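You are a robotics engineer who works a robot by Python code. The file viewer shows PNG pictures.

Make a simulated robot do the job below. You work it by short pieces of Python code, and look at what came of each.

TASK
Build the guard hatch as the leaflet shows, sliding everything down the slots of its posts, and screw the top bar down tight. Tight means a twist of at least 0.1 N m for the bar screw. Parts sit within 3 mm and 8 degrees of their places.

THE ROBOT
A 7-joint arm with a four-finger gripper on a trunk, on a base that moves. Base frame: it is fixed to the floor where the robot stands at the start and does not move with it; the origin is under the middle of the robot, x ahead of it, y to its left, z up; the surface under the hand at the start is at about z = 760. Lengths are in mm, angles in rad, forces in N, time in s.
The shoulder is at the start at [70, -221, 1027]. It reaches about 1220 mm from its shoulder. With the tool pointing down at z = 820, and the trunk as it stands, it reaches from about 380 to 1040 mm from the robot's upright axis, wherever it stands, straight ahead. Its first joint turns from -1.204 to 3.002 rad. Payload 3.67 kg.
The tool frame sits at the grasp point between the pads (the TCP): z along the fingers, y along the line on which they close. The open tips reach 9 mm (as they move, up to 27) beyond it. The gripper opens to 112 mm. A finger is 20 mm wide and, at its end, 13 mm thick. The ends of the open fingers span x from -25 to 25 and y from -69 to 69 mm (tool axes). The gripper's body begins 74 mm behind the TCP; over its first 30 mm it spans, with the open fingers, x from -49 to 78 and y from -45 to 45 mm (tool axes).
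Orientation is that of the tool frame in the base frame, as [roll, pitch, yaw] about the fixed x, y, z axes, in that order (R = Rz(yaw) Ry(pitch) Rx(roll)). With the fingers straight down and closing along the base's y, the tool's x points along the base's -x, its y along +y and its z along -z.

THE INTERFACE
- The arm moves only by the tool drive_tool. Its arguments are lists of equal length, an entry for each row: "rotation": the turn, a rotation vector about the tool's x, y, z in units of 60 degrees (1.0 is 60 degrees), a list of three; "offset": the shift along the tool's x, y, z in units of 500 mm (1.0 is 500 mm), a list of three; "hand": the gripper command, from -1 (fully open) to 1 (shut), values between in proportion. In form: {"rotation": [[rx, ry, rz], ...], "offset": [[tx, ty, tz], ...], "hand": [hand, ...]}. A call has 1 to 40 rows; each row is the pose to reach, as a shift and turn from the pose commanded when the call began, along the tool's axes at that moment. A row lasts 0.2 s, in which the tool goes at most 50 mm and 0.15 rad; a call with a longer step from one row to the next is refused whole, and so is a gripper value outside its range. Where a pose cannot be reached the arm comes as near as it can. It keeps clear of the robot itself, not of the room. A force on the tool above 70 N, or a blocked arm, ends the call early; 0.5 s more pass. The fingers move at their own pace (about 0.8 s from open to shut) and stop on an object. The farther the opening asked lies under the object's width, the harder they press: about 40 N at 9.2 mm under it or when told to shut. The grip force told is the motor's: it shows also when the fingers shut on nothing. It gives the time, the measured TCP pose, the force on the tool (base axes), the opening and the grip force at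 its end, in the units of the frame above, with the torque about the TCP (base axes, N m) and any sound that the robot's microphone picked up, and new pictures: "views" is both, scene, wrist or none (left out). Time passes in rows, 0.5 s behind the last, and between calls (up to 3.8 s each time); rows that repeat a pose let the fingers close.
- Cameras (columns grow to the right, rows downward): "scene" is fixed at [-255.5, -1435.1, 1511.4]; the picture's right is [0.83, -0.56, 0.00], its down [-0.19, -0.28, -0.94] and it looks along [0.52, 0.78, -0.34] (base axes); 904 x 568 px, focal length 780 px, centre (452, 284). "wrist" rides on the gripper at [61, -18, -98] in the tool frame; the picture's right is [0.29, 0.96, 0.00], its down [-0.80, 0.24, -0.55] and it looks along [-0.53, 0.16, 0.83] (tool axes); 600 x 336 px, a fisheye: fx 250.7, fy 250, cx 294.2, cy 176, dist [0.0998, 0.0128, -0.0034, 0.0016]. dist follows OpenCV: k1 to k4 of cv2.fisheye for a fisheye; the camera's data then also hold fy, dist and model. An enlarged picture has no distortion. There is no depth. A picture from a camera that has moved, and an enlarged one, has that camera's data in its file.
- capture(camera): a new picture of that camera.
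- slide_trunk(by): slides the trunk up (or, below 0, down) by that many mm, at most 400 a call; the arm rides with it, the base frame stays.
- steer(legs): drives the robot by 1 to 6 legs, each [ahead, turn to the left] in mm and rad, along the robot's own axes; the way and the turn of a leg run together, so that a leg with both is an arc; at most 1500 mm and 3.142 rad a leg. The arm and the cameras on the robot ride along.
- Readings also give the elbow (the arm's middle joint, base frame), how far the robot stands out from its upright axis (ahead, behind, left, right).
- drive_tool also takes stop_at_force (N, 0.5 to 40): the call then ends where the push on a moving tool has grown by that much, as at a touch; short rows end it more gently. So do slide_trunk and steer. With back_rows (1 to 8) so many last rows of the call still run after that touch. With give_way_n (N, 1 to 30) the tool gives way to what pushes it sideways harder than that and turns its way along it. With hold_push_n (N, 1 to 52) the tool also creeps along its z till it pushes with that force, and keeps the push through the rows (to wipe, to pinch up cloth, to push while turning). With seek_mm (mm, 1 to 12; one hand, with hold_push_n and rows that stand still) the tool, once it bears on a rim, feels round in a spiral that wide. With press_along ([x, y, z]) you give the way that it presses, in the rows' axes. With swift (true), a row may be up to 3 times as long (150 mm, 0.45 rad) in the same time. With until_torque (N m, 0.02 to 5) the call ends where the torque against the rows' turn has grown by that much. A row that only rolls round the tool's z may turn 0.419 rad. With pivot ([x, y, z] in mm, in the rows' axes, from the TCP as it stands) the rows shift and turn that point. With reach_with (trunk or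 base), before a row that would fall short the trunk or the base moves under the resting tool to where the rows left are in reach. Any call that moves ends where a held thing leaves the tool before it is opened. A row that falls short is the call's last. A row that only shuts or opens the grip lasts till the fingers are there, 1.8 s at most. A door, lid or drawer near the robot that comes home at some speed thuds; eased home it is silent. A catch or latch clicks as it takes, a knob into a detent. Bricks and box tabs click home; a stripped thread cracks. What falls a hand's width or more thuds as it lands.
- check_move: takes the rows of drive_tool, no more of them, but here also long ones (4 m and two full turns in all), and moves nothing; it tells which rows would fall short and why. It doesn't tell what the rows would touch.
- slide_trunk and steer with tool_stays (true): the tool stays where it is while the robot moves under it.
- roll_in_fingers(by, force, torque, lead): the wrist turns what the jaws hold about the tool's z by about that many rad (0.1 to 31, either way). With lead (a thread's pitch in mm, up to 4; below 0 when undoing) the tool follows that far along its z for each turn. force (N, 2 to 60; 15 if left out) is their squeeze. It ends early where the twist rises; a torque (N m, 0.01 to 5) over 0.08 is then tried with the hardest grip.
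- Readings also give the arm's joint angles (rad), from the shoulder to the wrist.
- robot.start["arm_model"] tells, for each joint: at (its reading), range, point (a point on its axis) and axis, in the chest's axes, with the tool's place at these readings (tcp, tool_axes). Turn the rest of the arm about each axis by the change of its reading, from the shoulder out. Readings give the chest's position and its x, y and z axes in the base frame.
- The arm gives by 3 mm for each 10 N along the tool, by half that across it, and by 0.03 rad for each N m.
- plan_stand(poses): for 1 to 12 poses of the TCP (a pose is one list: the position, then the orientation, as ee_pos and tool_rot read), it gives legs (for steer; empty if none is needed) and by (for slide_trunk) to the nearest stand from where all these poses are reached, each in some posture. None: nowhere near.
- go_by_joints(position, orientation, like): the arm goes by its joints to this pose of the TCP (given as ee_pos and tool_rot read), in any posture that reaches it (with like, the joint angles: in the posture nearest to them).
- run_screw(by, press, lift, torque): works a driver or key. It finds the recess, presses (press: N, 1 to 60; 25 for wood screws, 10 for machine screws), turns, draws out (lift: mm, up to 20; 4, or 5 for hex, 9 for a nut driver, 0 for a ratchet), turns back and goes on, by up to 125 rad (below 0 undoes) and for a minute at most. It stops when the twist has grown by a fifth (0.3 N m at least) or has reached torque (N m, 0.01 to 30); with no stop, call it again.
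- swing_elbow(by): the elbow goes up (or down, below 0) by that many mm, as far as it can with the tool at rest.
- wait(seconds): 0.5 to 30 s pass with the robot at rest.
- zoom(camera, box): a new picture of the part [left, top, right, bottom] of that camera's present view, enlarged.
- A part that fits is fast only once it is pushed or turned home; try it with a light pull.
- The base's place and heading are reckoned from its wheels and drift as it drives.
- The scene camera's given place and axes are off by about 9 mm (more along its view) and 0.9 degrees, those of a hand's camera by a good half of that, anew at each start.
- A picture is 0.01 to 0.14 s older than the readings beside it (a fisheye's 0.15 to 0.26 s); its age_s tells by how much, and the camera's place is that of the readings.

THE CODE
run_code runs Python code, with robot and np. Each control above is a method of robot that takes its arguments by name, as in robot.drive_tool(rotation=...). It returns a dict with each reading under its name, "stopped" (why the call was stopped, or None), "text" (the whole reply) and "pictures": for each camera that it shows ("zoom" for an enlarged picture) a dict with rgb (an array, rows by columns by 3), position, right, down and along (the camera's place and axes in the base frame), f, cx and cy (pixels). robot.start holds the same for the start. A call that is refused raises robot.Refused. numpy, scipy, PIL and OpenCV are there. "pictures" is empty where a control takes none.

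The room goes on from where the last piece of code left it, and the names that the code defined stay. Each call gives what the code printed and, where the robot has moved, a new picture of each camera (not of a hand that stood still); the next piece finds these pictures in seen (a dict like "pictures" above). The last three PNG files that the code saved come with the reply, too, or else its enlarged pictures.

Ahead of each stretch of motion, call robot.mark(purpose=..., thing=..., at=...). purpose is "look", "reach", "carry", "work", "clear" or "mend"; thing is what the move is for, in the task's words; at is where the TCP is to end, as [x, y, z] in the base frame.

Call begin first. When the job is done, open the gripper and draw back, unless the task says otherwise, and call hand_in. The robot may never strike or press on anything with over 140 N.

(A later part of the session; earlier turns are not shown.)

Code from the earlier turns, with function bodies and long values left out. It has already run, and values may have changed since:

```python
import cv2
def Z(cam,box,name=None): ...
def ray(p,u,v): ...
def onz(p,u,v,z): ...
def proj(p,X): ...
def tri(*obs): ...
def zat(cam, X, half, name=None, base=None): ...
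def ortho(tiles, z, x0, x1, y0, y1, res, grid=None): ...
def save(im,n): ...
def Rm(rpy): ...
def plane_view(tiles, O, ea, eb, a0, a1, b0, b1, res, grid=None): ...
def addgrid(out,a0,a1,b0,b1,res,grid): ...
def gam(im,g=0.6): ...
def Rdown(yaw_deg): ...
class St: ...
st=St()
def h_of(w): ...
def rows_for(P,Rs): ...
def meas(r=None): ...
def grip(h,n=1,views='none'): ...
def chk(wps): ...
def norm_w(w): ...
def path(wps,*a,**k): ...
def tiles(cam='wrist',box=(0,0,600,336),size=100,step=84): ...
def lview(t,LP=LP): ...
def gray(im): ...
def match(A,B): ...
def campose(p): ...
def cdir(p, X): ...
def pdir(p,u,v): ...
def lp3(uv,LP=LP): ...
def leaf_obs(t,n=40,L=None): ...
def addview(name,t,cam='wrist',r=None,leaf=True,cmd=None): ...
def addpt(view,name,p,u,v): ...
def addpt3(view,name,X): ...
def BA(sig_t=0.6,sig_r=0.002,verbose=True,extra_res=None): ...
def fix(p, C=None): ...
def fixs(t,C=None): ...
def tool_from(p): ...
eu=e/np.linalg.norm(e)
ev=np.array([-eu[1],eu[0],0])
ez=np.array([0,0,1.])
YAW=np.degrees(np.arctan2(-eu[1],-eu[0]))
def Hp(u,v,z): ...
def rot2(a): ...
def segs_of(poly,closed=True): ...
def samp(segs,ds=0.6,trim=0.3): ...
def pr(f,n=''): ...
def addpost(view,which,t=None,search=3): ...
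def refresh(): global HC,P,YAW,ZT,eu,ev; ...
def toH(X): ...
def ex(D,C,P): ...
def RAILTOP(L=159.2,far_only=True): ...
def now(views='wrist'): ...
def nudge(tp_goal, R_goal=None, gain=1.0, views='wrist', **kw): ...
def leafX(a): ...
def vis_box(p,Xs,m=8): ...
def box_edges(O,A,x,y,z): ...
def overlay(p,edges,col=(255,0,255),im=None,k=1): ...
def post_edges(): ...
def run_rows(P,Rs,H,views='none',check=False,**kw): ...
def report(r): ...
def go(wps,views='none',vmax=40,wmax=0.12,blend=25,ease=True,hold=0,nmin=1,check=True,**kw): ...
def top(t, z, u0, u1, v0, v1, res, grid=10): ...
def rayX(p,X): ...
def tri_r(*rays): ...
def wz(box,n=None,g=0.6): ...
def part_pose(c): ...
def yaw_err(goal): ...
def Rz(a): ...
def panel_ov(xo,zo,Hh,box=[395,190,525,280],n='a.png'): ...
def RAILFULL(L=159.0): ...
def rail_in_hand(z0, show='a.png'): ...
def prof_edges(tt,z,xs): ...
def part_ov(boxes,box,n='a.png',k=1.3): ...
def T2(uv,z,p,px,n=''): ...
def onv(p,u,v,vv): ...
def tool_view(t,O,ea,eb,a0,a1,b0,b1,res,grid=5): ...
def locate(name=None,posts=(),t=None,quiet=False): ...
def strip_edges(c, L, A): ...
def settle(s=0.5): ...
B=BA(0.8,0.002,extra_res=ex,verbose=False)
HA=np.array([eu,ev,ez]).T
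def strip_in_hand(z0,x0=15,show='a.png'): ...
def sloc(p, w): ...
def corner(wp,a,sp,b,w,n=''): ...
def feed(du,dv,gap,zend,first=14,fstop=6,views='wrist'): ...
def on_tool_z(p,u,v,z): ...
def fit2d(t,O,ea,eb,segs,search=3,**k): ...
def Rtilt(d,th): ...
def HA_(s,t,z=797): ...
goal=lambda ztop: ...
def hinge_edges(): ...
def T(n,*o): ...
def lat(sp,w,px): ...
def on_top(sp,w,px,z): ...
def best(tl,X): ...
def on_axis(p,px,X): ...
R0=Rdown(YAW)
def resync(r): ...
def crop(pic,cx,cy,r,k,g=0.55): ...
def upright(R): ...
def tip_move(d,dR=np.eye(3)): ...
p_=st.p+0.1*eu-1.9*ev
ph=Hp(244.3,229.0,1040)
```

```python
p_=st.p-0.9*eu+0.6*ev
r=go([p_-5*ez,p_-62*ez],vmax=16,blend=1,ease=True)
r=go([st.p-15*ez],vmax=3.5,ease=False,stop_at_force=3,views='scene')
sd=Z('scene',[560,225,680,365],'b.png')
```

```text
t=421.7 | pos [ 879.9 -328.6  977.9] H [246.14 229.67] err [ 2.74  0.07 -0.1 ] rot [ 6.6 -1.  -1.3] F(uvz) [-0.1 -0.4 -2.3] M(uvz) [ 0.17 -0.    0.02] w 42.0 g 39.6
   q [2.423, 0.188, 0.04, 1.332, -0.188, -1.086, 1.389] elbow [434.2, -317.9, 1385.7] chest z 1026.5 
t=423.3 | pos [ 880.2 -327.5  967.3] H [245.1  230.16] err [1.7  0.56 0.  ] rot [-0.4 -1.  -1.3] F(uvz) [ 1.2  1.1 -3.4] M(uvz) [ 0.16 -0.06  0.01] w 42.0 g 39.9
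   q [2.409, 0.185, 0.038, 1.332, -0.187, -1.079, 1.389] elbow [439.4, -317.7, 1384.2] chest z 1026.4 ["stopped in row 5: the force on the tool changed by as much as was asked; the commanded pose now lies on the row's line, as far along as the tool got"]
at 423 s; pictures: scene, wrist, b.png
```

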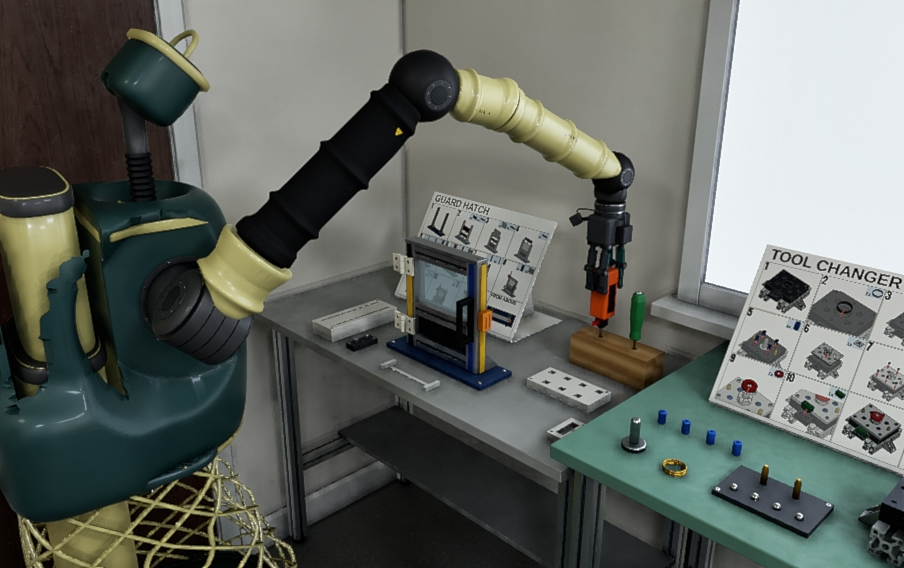

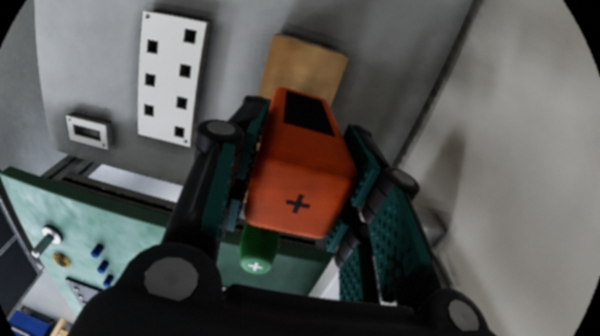

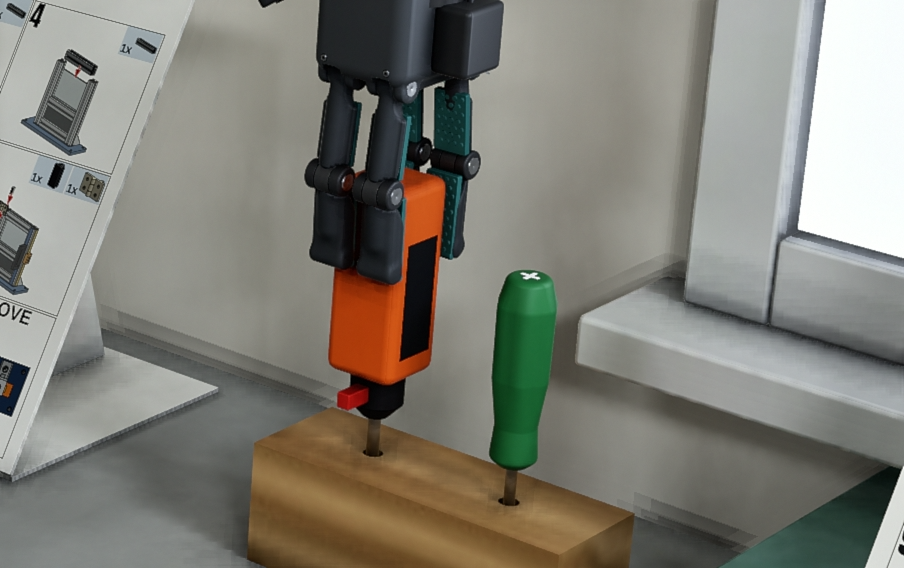

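```python
sh=Z('scene',[305,292,425,367],'a.png');shf=fix(sh,B['C']['S'])
save(gam(top([shf],791.4,-350,-130,-130,110,0.3,10),0.7),'b.png')
RS=Rdown(YAW+135);xs=RS[:,0];print(HA.T@RS)
chk([(st.p+70*ez,R0),(Hp(0,80,1100),Rdown(YAW+70)),(Hp(-225,-55,1060),RS),(Hp(-206,-54,802),RS),(Hp(-215,-54,1090),RS),(Hp(-105,10,1075),RS),(Hp(-206,-85,802),RS),(Hp(85,10,1075),RS)])
```

```text
[[ 0.71 -0.71 -0.  ]
 [-0.71 -0.71 -0.  ]
 [ 0.    0.   -1.  ]]
every row is in reach
at 423 s; pictures: scene, wrist, a.png, b.png
```

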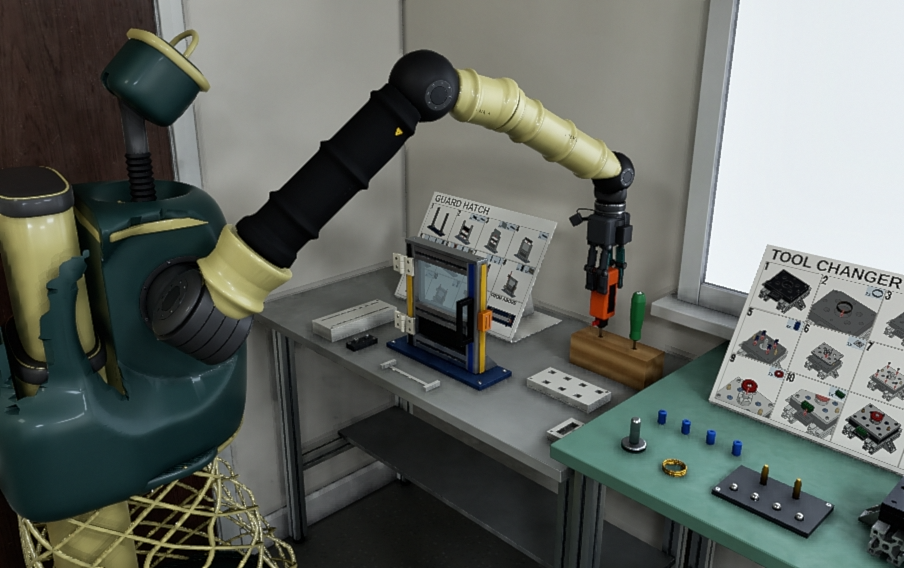

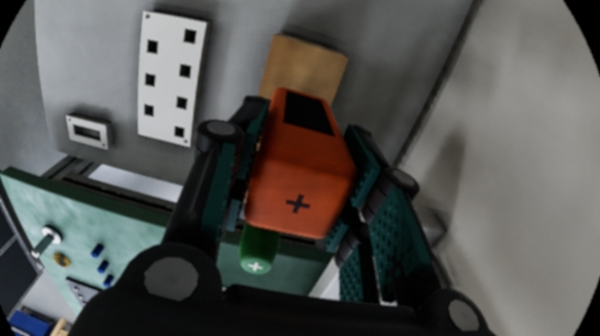

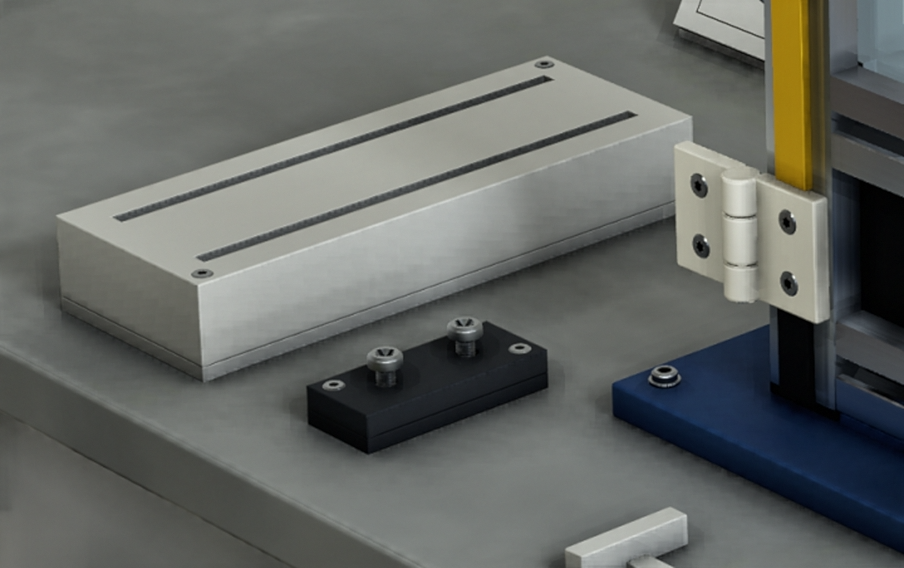

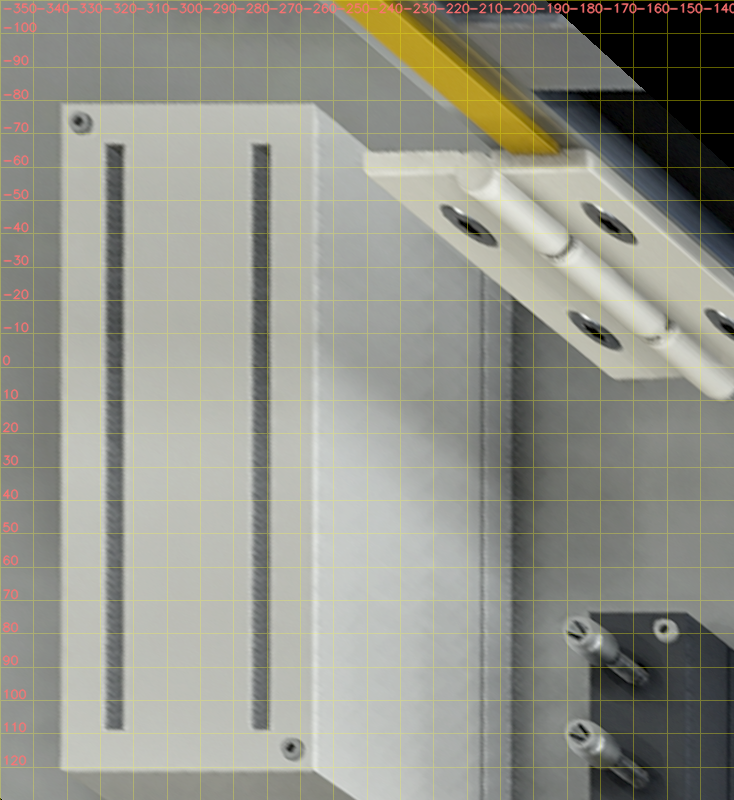

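```python
st.p=st.p+2.0*eu+1.2*ev
robot.mark(purpose='clear',thing='electric screwdriver',at=list(st.p+70*ez))
r=grip(h_of(58),2)
h22=h_of(23)
pk=Hp(-195.6,-64.5,820)-15*xs
robot.mark(purpose='reach',thing='first bar screw',at=list(pk-18*ez))
r=go([(st.p+75*ez,R0,h_of(58)),(Hp(60,110,1092),Rdown(YAW+55),h22),(Hp(-205,-45,1085),Rdown(YAW+128),h22),(Hp(-210,-56,940),RS,h22),(pk,RS,h22)],vmax=42,wmax=0.14,blend=28,hold=2,views='both')
t=locate('SF1')
p=wz([280,80,340,140],'a.png')
ss=Z('scene',[343,322,383,350],'b.png')
sd=Z('scene',[560,255,680,395],'c.png')
```

```text
t=424.2 | pos [ 879.7 -327.3  967.7] H [244.82 229.7 ] err [-0.58 -1.1   0.4 ] rot [-0.4 -1.  -1.3] F(uvz) [ 0.4  0.3 -1.3] M(uvz) [-0.02  0.    0.  ] w 57.7 g 0.0
   q [2.41, 0.185, 0.038, 1.332, -0.185, -1.079, 1.389] elbow [439.4, -317.7, 1384.2] chest z 1026.5 
t=430.1 | pos [519.8  68.8 820.9] H [-208.05  -55.49] err [-1.84 -1.6   0.9 ] rot [ 4.   0.3 -3.4] F(uvz) [-0.2  0.4  0. ] M(uvz) [-0.02  0.03 -0.01] w 22.9 g 0.1
   q [2.498, -0.002, 0.693, 2.162, -0.764, -0.588, 0.3] elbow [407.6, -199.0, 1424.8] chest z 1026.4 
leaflet matches 365 rms px [0.44 0.39]
vision tool(H) [-208.11  -55.33  820.55] | camdata [-208.54  -54.09  820.73] | ee [-208.05  -55.49  820.9 ] | cmd [-206.21  -53.89  820.  ] | rot vs cmd [ 3.72 -0.52 -0.68] rot corr [ 0.12 -1.45  1.18] rms 0.30
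at 430 s; pictures: scene, wrist, a.png, b.png, c.png
```

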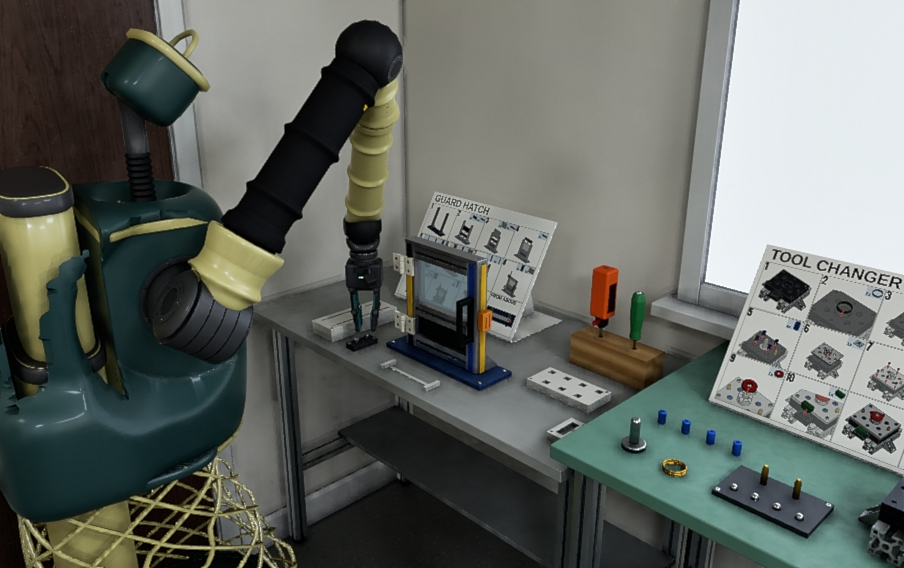

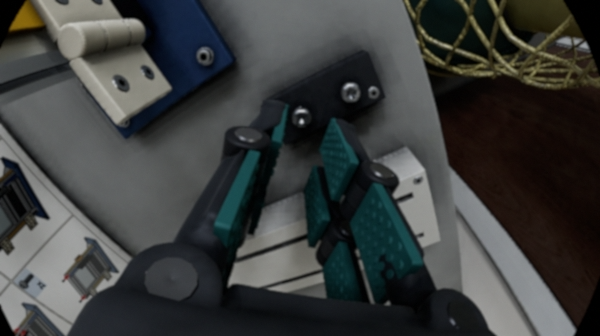

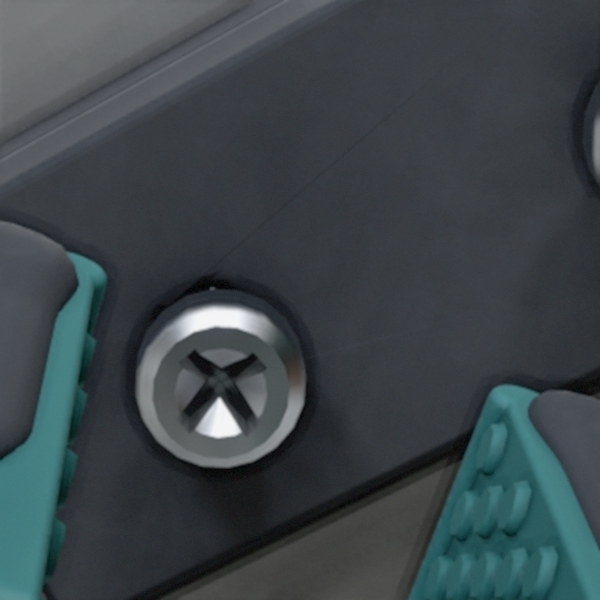

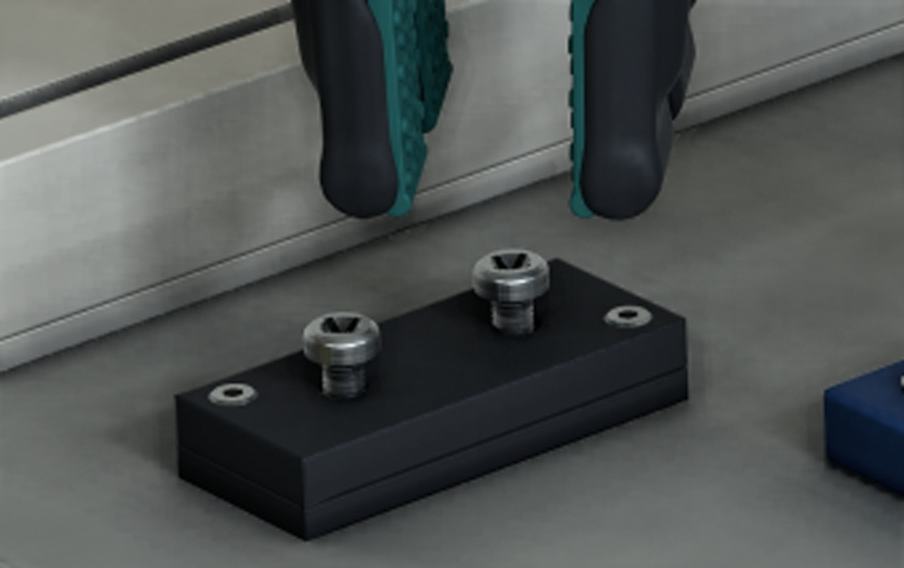

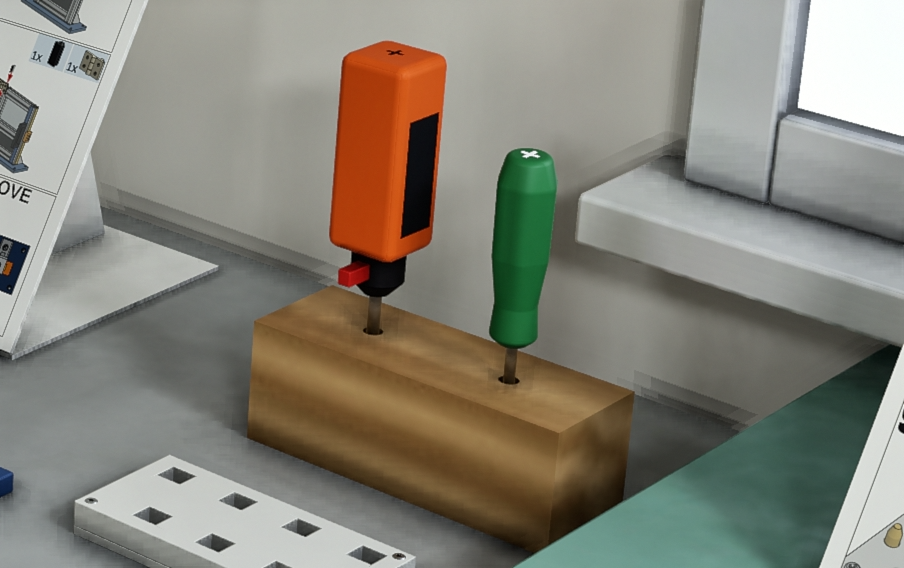

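```python
ssf=fix(ss,B['C']['S'])
def intool(X): return st.tR.T@(X-st.tp)
Xs,e=tri((p,221,392),(ssf,510,259.5));print('head top',toH(Xs),e,intool(Xs))
Xa,e=tri((p,95,265),(ssf,581,214));print('pad tip -y',toH(Xa),e,intool(Xa))
Xb,e=tri((p,508,390),(ssf,400,213));print('pad tip +y',toH(Xb),e,intool(Xb))
```

```text
head top [-195.69  -64.59  781.11] [0.04, 0.04] [15.41 -2.12 39.42]
pad tip -y [-181.7   -62.99  792.3 ] [0.59, 0.59] [ 24.14 -13.19  28.24]
pad tip +y [-199.79  -81.    792.2 ] [0.04, 0.04] [24.1  12.33 28.26]
at 430 s; pictures: none, as the robot has not moved
```

```python
pg=st.p+1.7*eu+1.1*ev-17.4*ez
robot.mark(purpose='reach',thing='first bar screw',at=list(pg))
r=go([(st.p+1.7*eu+1.1*ev-6*ez,RS,h22),(pg,RS,h_of(20))],vmax=7,blend=3,hold=1)
hS=h_of(6)
r=grip(hS,2,views='both')
t=locate('SF2')
p=wz([275,85,335,145],'a.png')
ss=Z('scene',[343,322,383,350],'b.png')
```

```text
t=431.4 | pos [522.7  68.6 803.6] H [-207.34  -52.67] err [-2.84  0.12  1.  ] rot [ 4.   0.3 -3.4] F(uvz) [ 0.9 -0.8  0.1] M(uvz) [0.02 0.02 0.02] w 20.3 g 0.1
   q [2.477, -0.024, 0.668, 2.161, -0.778, -0.553, 0.305] elbow [412.5, -188.0, 1418.1] chest z 1026.4 
t=432.2 | pos [522.7  68.4 803.5] H [-207.15  -52.71] err [-2.64  0.09  0.9 ] rot [ 4.   0.3 -3.4] F(uvz) [-0.1  0.2 -0. ] M(uvz) [ 0.01 -0.    0.01] w 10.8 g 22.2
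   q [2.475, -0.024, 0.668, 2.161, -0.778, -0.553, 0.305] elbow [412.5, -188.0, 1418.1] chest z 1026.4 
leaflet matches 345 rms px [0.39 0.43]
vision tool(H) [-205.23  -52.9   802.31] | camdata [-205.44  -52.75  801.92] | ee [-207.15  -52.71  803.5 ] | cmd [-204.51  -52.79  802.6 ] | rot vs cmd [ 3.05 -0.6  -1.17] rot corr [-0.24 -1.41  0.58] rms 0.19
at 432 s; pictures: scene, wrist, a.png, b.png
```

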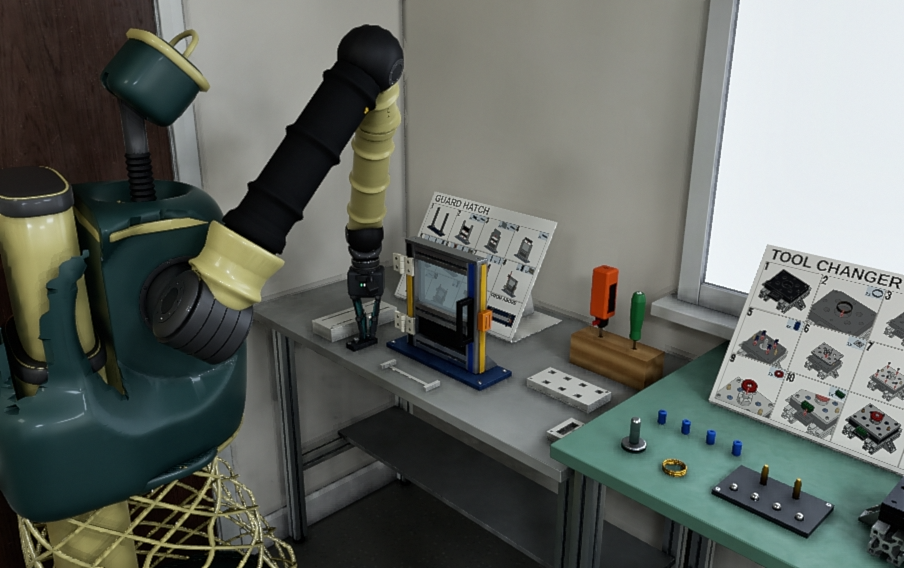

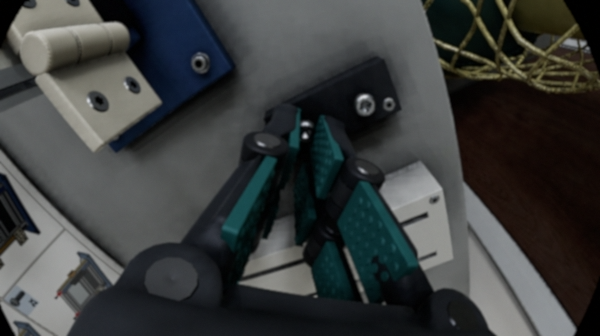

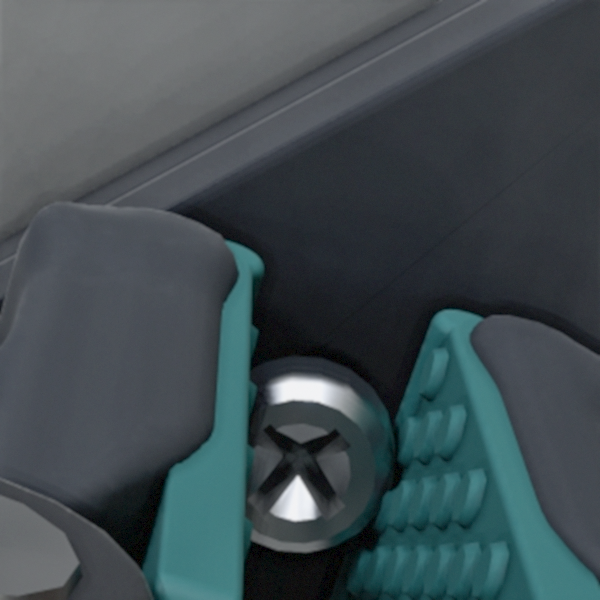

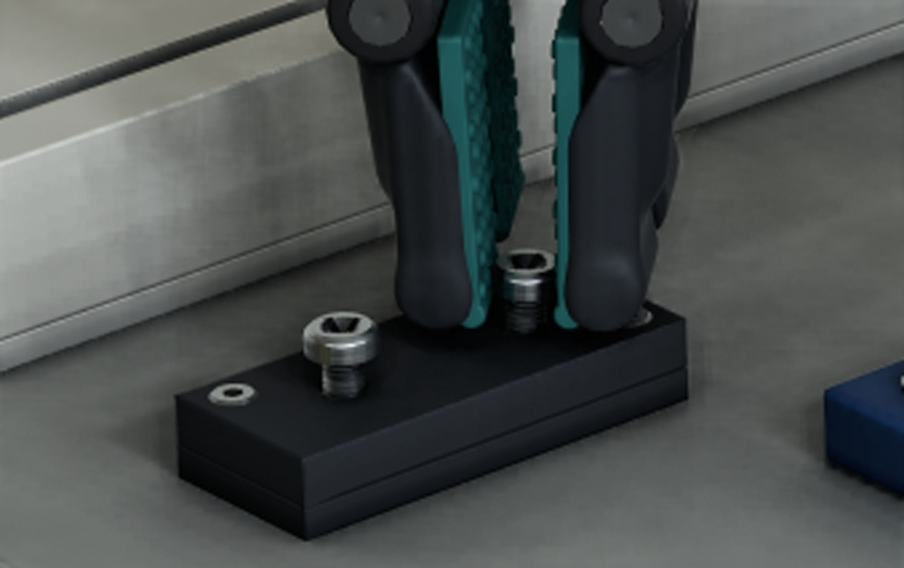

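```python
ys=RS[:,1]
HL=Hp(-94.85,-0.5,ZT+8);HR=Hp(94.75,-0.6,ZT+8)
ph=HL-15*xs+0.4*ys+49*ez+1.0*eu
robot.mark(purpose='carry',thing='first bar screw to left hole',at=list(ph-14*ez))
r=go([st.p+30*ez-0.5*eu-0.5*ev,Hp(-208,-55,900),Hp(-200,-48,1095),ph+22*ez,ph],vmax=40,blend=22,hold=2,views='both')
t=locate('SF3')
p=wz([275,85,335,145],'a.png')
ss=Z('scene',[395,222,435,250],'b.png')
```

```text
t=435.4 | pos [ 601.9  -21.9 1071.1] H [-104.4     9.51] err [ 0.34 -0.32 -0.77] rot [ 4.7  2.4 -2.4] F(uvz) [-0.2  0.6 -0.1] M(uvz) [0.01 0.02 0.  ] w 10.8 g 22.3
   q [2.667, 0.347, 0.785, 1.939, -0.63, -1.154, -0.01] elbow [318.0, -377.3, 1462.0] chest z 1026.5 
leaflet matches 1304 rms px [0.32 0.34]
vision tool(H) [-104.56    9.4  1070.38] | camdata [-104.16   10.35 1070.32] | ee [-104.4     9.51 1071.1 ] | cmd [-104.74    9.82 1071.87] | rot vs cmd [2.51 1.87 0.03] rot corr [-0.54  0.93  2.52] rms 0.23
at 435 s; pictures: scene, wrist, a.png, b.png
```

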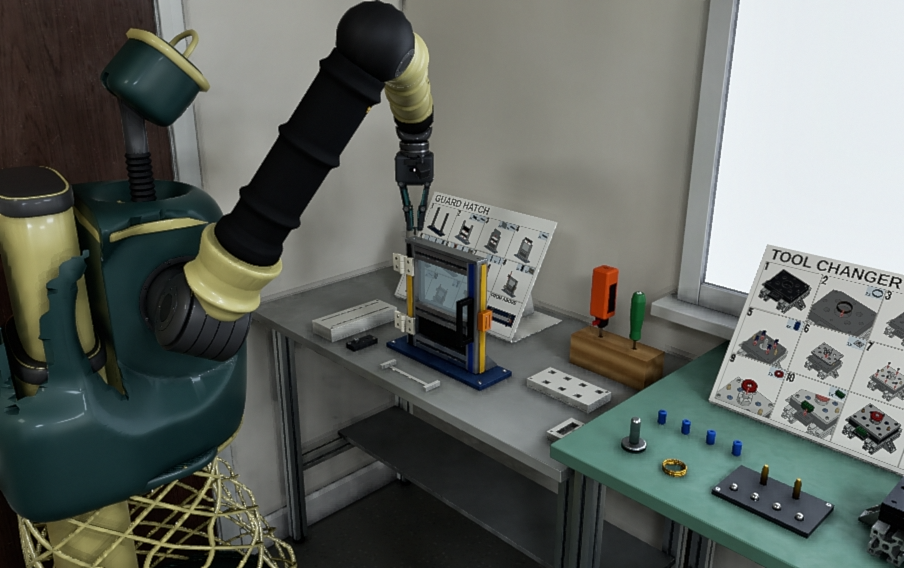

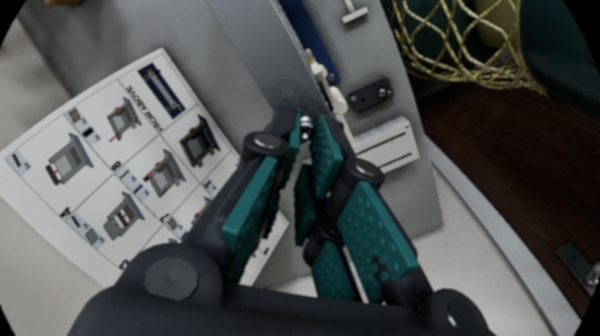

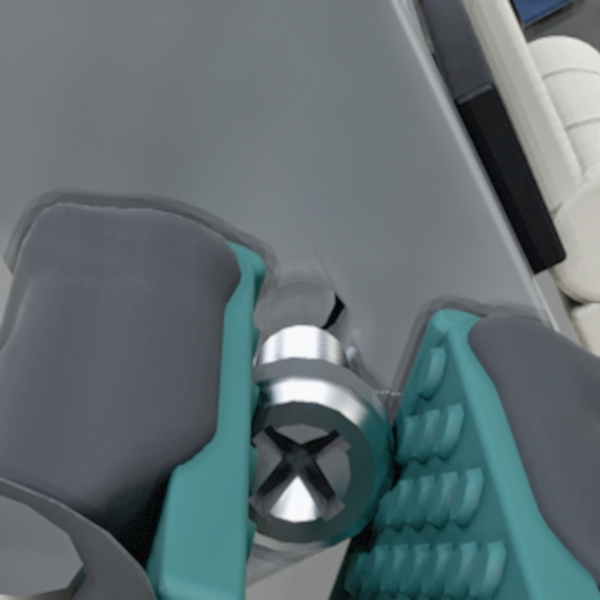

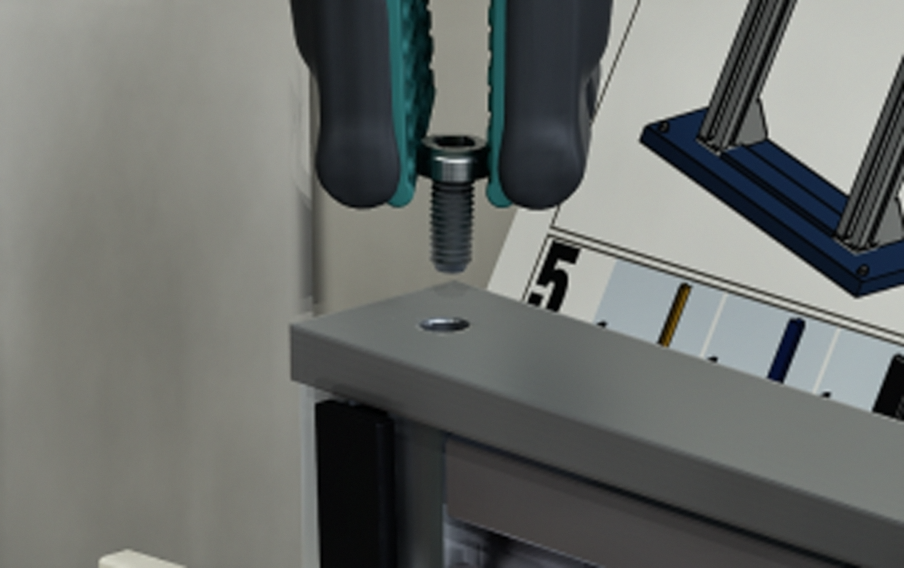

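```python
def stretch(a,lo=2,hi=98):
    a=a.astype(float);l,h=np.percentile(a,lo),np.percentile(a,hi);return np.clip((a-l)/(h-l)*255,0,255).astype(np.uint8)
a=p['rgb'][220:420,200:400];a=cv2.resize(a,None,fx=4,fy=4,interpolation=cv2.INTER_CUBIC)
g=cv2.createCLAHE(4,(3,3)).apply(cv2.cvtColor(a,cv2.COLOR_RGB2GRAY));save(np.dstack([g]*3),'a.png')
ssl=sloc(ss,'PL')
print('hole by scene',toH(onz(ssl,444,325,ZT+8)),'predicted px in wrist',proj(p,[onz(ssl,444,325,ZT+8)]))
Xt,e=tri((p,302,366),(ssl,451,264));print('tip',toH(Xt),e,intool(Xt))
Xh,e=tri((p,298,472),(ssl,453,145));print('head',toH(Xh),e,intool(Xh))
```

```text
hole by scene [ -94.69   -0.88 1022.87] predicted px in wrist [[296.68 325.64]]
tip [ -93.87   -0.85 1031.79] [0.51, 0.51] [14.93 -0.29 38.55]
head [ -93.59   -0.29 1048.55] [0.39, 0.39] [14.68 -0.89 21.79]
at 435 s; pictures: a.png
```

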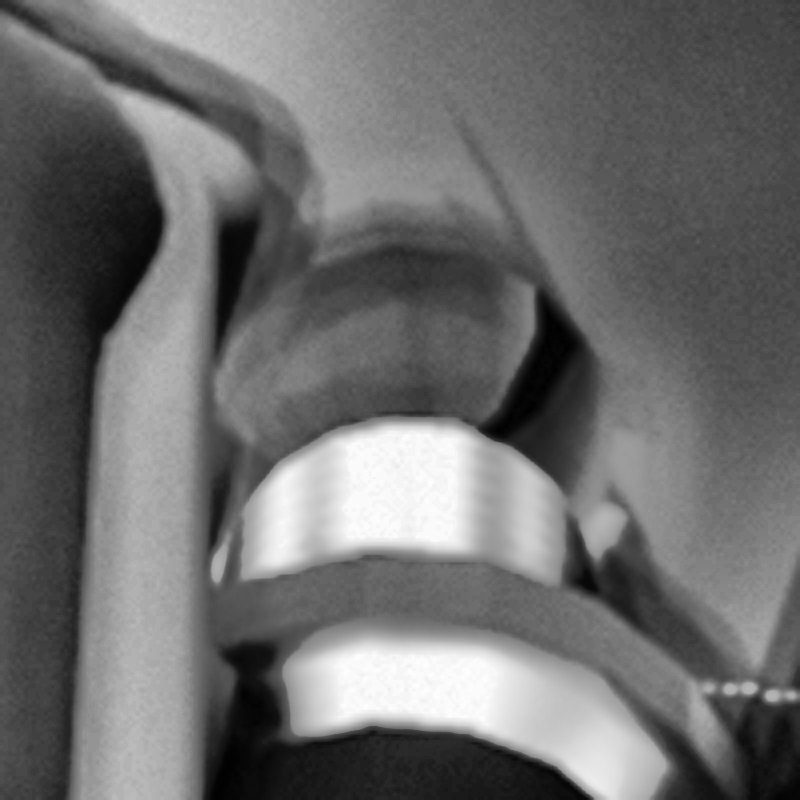

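```python
p_=st.p-0.55*eu-0.3*ev
r=go([p_-3.5*ez,p_-15.5*ez],vmax=2.2,ease=False,blend=0.1,hold=1,stop_at_force=2.5,views='both')
t=locate('SF4')
p=wz([275,85,335,145],'a.png')
ss=Z('scene',[395,222,435,250],'b.png')
```

```text
t=437.3 | pos [ 600.6  -20.4 1056.4] H [-106.11    8.49] err [-0.82 -1.04  0.03] rot [ 2.5  1.7 -2.3] F(uvz) [0.4 1.  0.5] M(uvz) [-0.01 -0.01 -0.02] w 10.8 g 22.2
   q [2.658, 0.34, 0.777, 1.957, -0.639, -1.124, -0.002] elbow [323.7, -371.8, 1457.8] chest z 1026.5 
leaflet matches 1298 rms px [0.34 0.33]
vision tool(H) [-105.59    8.59 1056.86] | camdata [-105.09    9.12 1055.7 ] | ee [-106.11    8.49 1056.4 ] | cmd [-105.29    9.52 1056.37] | rot vs cmd [ 3.19  0.14 -1.55] rot corr [ 0.7  -0.85  0.53] rms 0.25
at 437 s; pictures: scene, wrist, a.png, b.png
```

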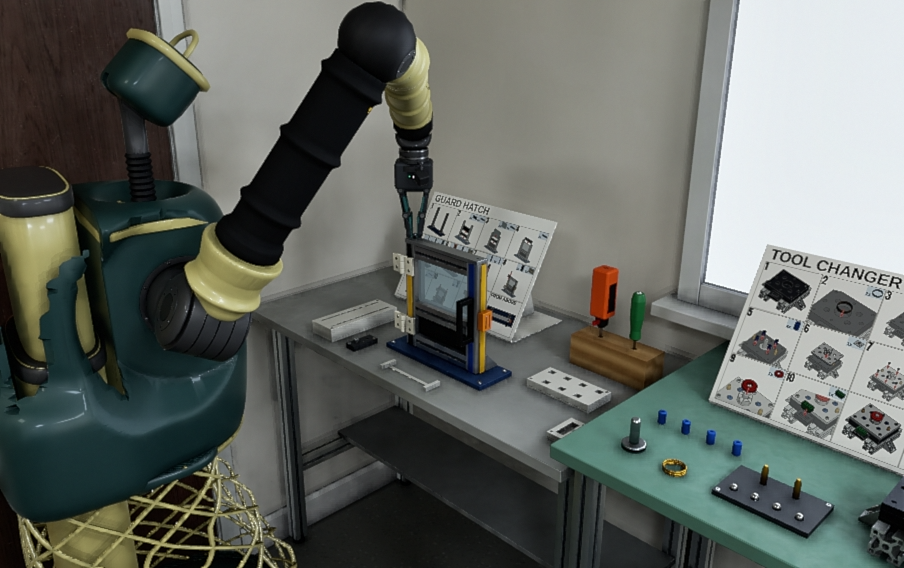

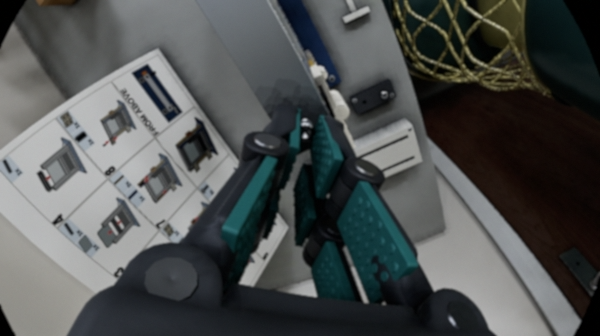

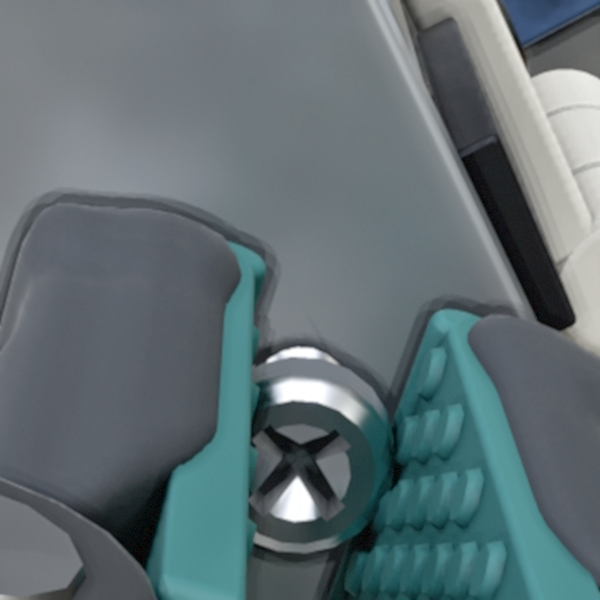

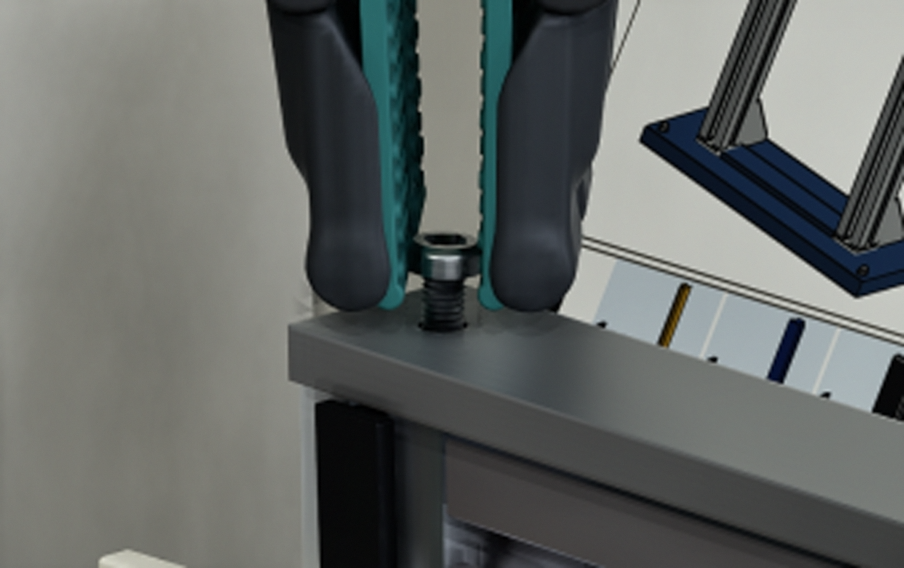

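```python
p_=st.p+0.15*eu+0.7*ev
r=go([p_-0.3*ez,p_-3.2*ez],vmax=1.0,ease=False,blend=0.1,hold=1,stop_at_force=3,views='both')
t=locate('SF5')
p=wz([275,85,335,145],'a.png')
ss=Z('scene',[395,222,435,250],'b.png')
```

```text
t=438.7 | pos [ 602.4  -19.6 1053.8] H [-106.58   10.4 ] err [-1.44  0.18  0.  ] rot [ 2.5  1.7 -2.3] F(uvz) [-0.3 -0.9  1. ] M(uvz) [-0.02 -0.03 -0.01] w 10.8 g 22.5
   q [2.656, 0.34, 0.773, 1.958, -0.641, -1.121, -0.003] elbow [326.5, -371.4, 1457.3] chest z 1026.5 ["stopped in row 4: the force on the tool changed by as much as was asked; the commanded pose now lies on the row's line, as far along as the tool got"]
leaflet matches 1287 rms px [0.33 0.33]
vision tool(H) [-104.72    8.89 1053.17] | camdata [-104.05    8.65 1053.4 ] | ee [-106.58   10.4  1053.8 ] | cmd [-105.14   10.22 1053.8 ] | rot vs cmd [ 4.47  1.08 -0.35] rot corr [0.86 0.69 0.09] rms 0.20
at 439 s; pictures: scene, wrist, a.png, b.png
```

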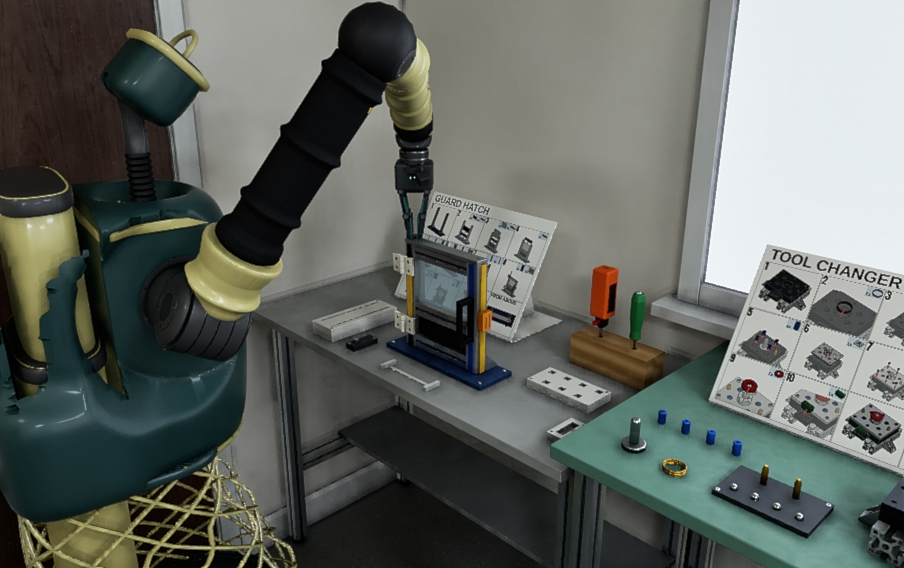

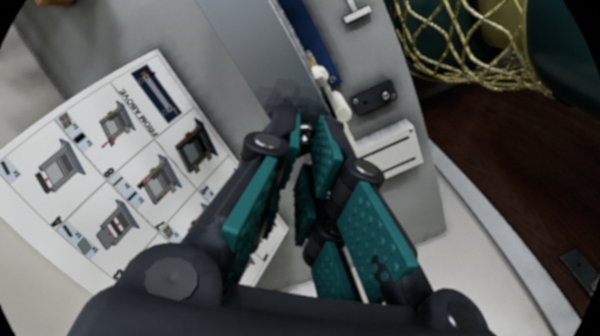

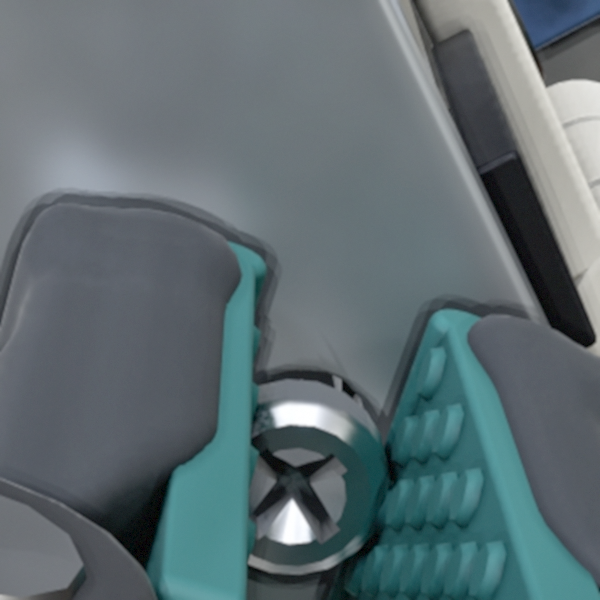

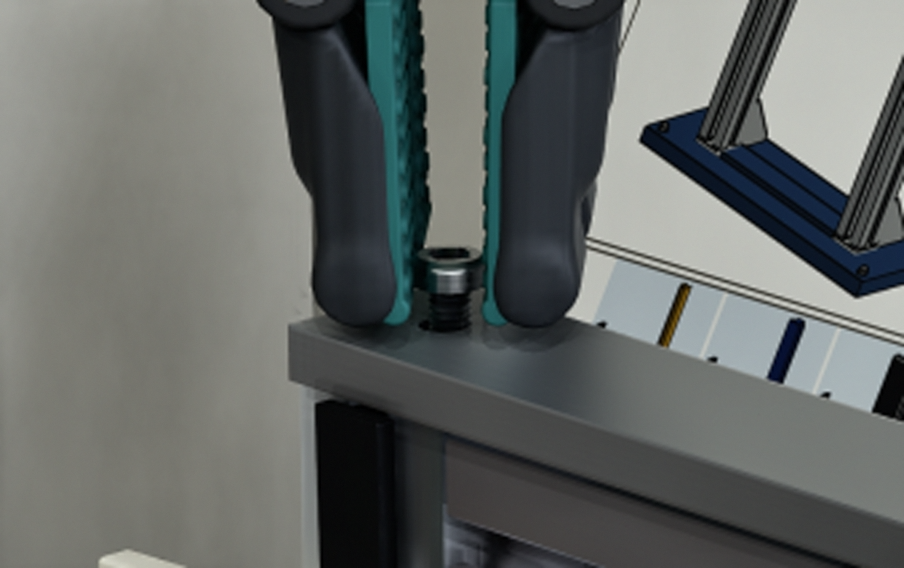

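```python
ssl=sloc(ss,'PL')
Xh,e=tri((p,291,497),(ssl,450,256));print('head',toH(Xh),e,intool(Xh),'above bar',Xh[2]-ZT-8)
```

```text
head [ -94.53   -0.06 1032.58] [0.22, 0.22] [13.61 -0.83 20.54] above bar 9.705823777706428
at 439 s; pictures: none, as the robot has not moved
```

```python
robot.mark(purpose='clear',thing='first bar screw',at=list(st.p+28*ez))
r=grip(h22,2)
pk=Hp(-195.4,-95.4,820)-15*xs+0.43*ys+1.3*eu+0.8*ev
robot.mark(purpose='reach',thing='second bar screw',at=list(pk-18*ez))
r=go([st.p+30*ez,Hp(-205,-75,1080),Hp(-206,-85,930),pk],vmax=40,blend=16,hold=2,views='both')
t=locate('SG1')
p=wz([280,80,340,140],'a.png')
ss=Z('scene',[343,322,383,350],'b.png')
sL=Z('scene',[395,222,435,250],'c.png')
```

```text
t=439.4 | pos [ 601.4  -18.4 1053.7] H [-107.93    9.63] err [-2.8 -0.6 -0.1] rot [ 2.5  1.7 -2.3] F(uvz) [ 0.  -0.4  0.2] M(uvz) [ 0.01 -0.01  0.01] w 22.6 g 0.1
   q [2.656, 0.339, 0.775, 1.957, -0.639, -1.121, -0.002] elbow [326.9, -370.3, 1459.3] chest z 1026.5 
t=442.7 | pos [491.3  63.5 819. ] H [-207.8   -84.48] err [-2.79 -0.18 -1.  ] rot [ 2.5  1.7 -2.3] F(uvz) [-0.1  0.1 -0.3] M(uvz) [-0.01 -0.01  0.02] w 22.6 g 0.1
   q [2.534, -0.021, 0.691, 2.227, -0.756, -0.536, 0.325] elbow [389.6, -185.7, 1439.4] chest z 1026.6 
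leaflet matches 375 rms px [0.43 0.36]
vision tool(H) [-206.65  -85.11  818.47] | camdata [-207.43  -85.17  818.04] | ee [-207.8   -84.48  819.  ] | cmd [-205.01  -84.3   820.  ] | rot vs cmd [ 3.08 -0.67 -1.79] rot corr [ 0.31 -0.35 -0.66] rms 0.29
at 443 s; pictures: scene, wrist, a.png, b.png, c.png
```

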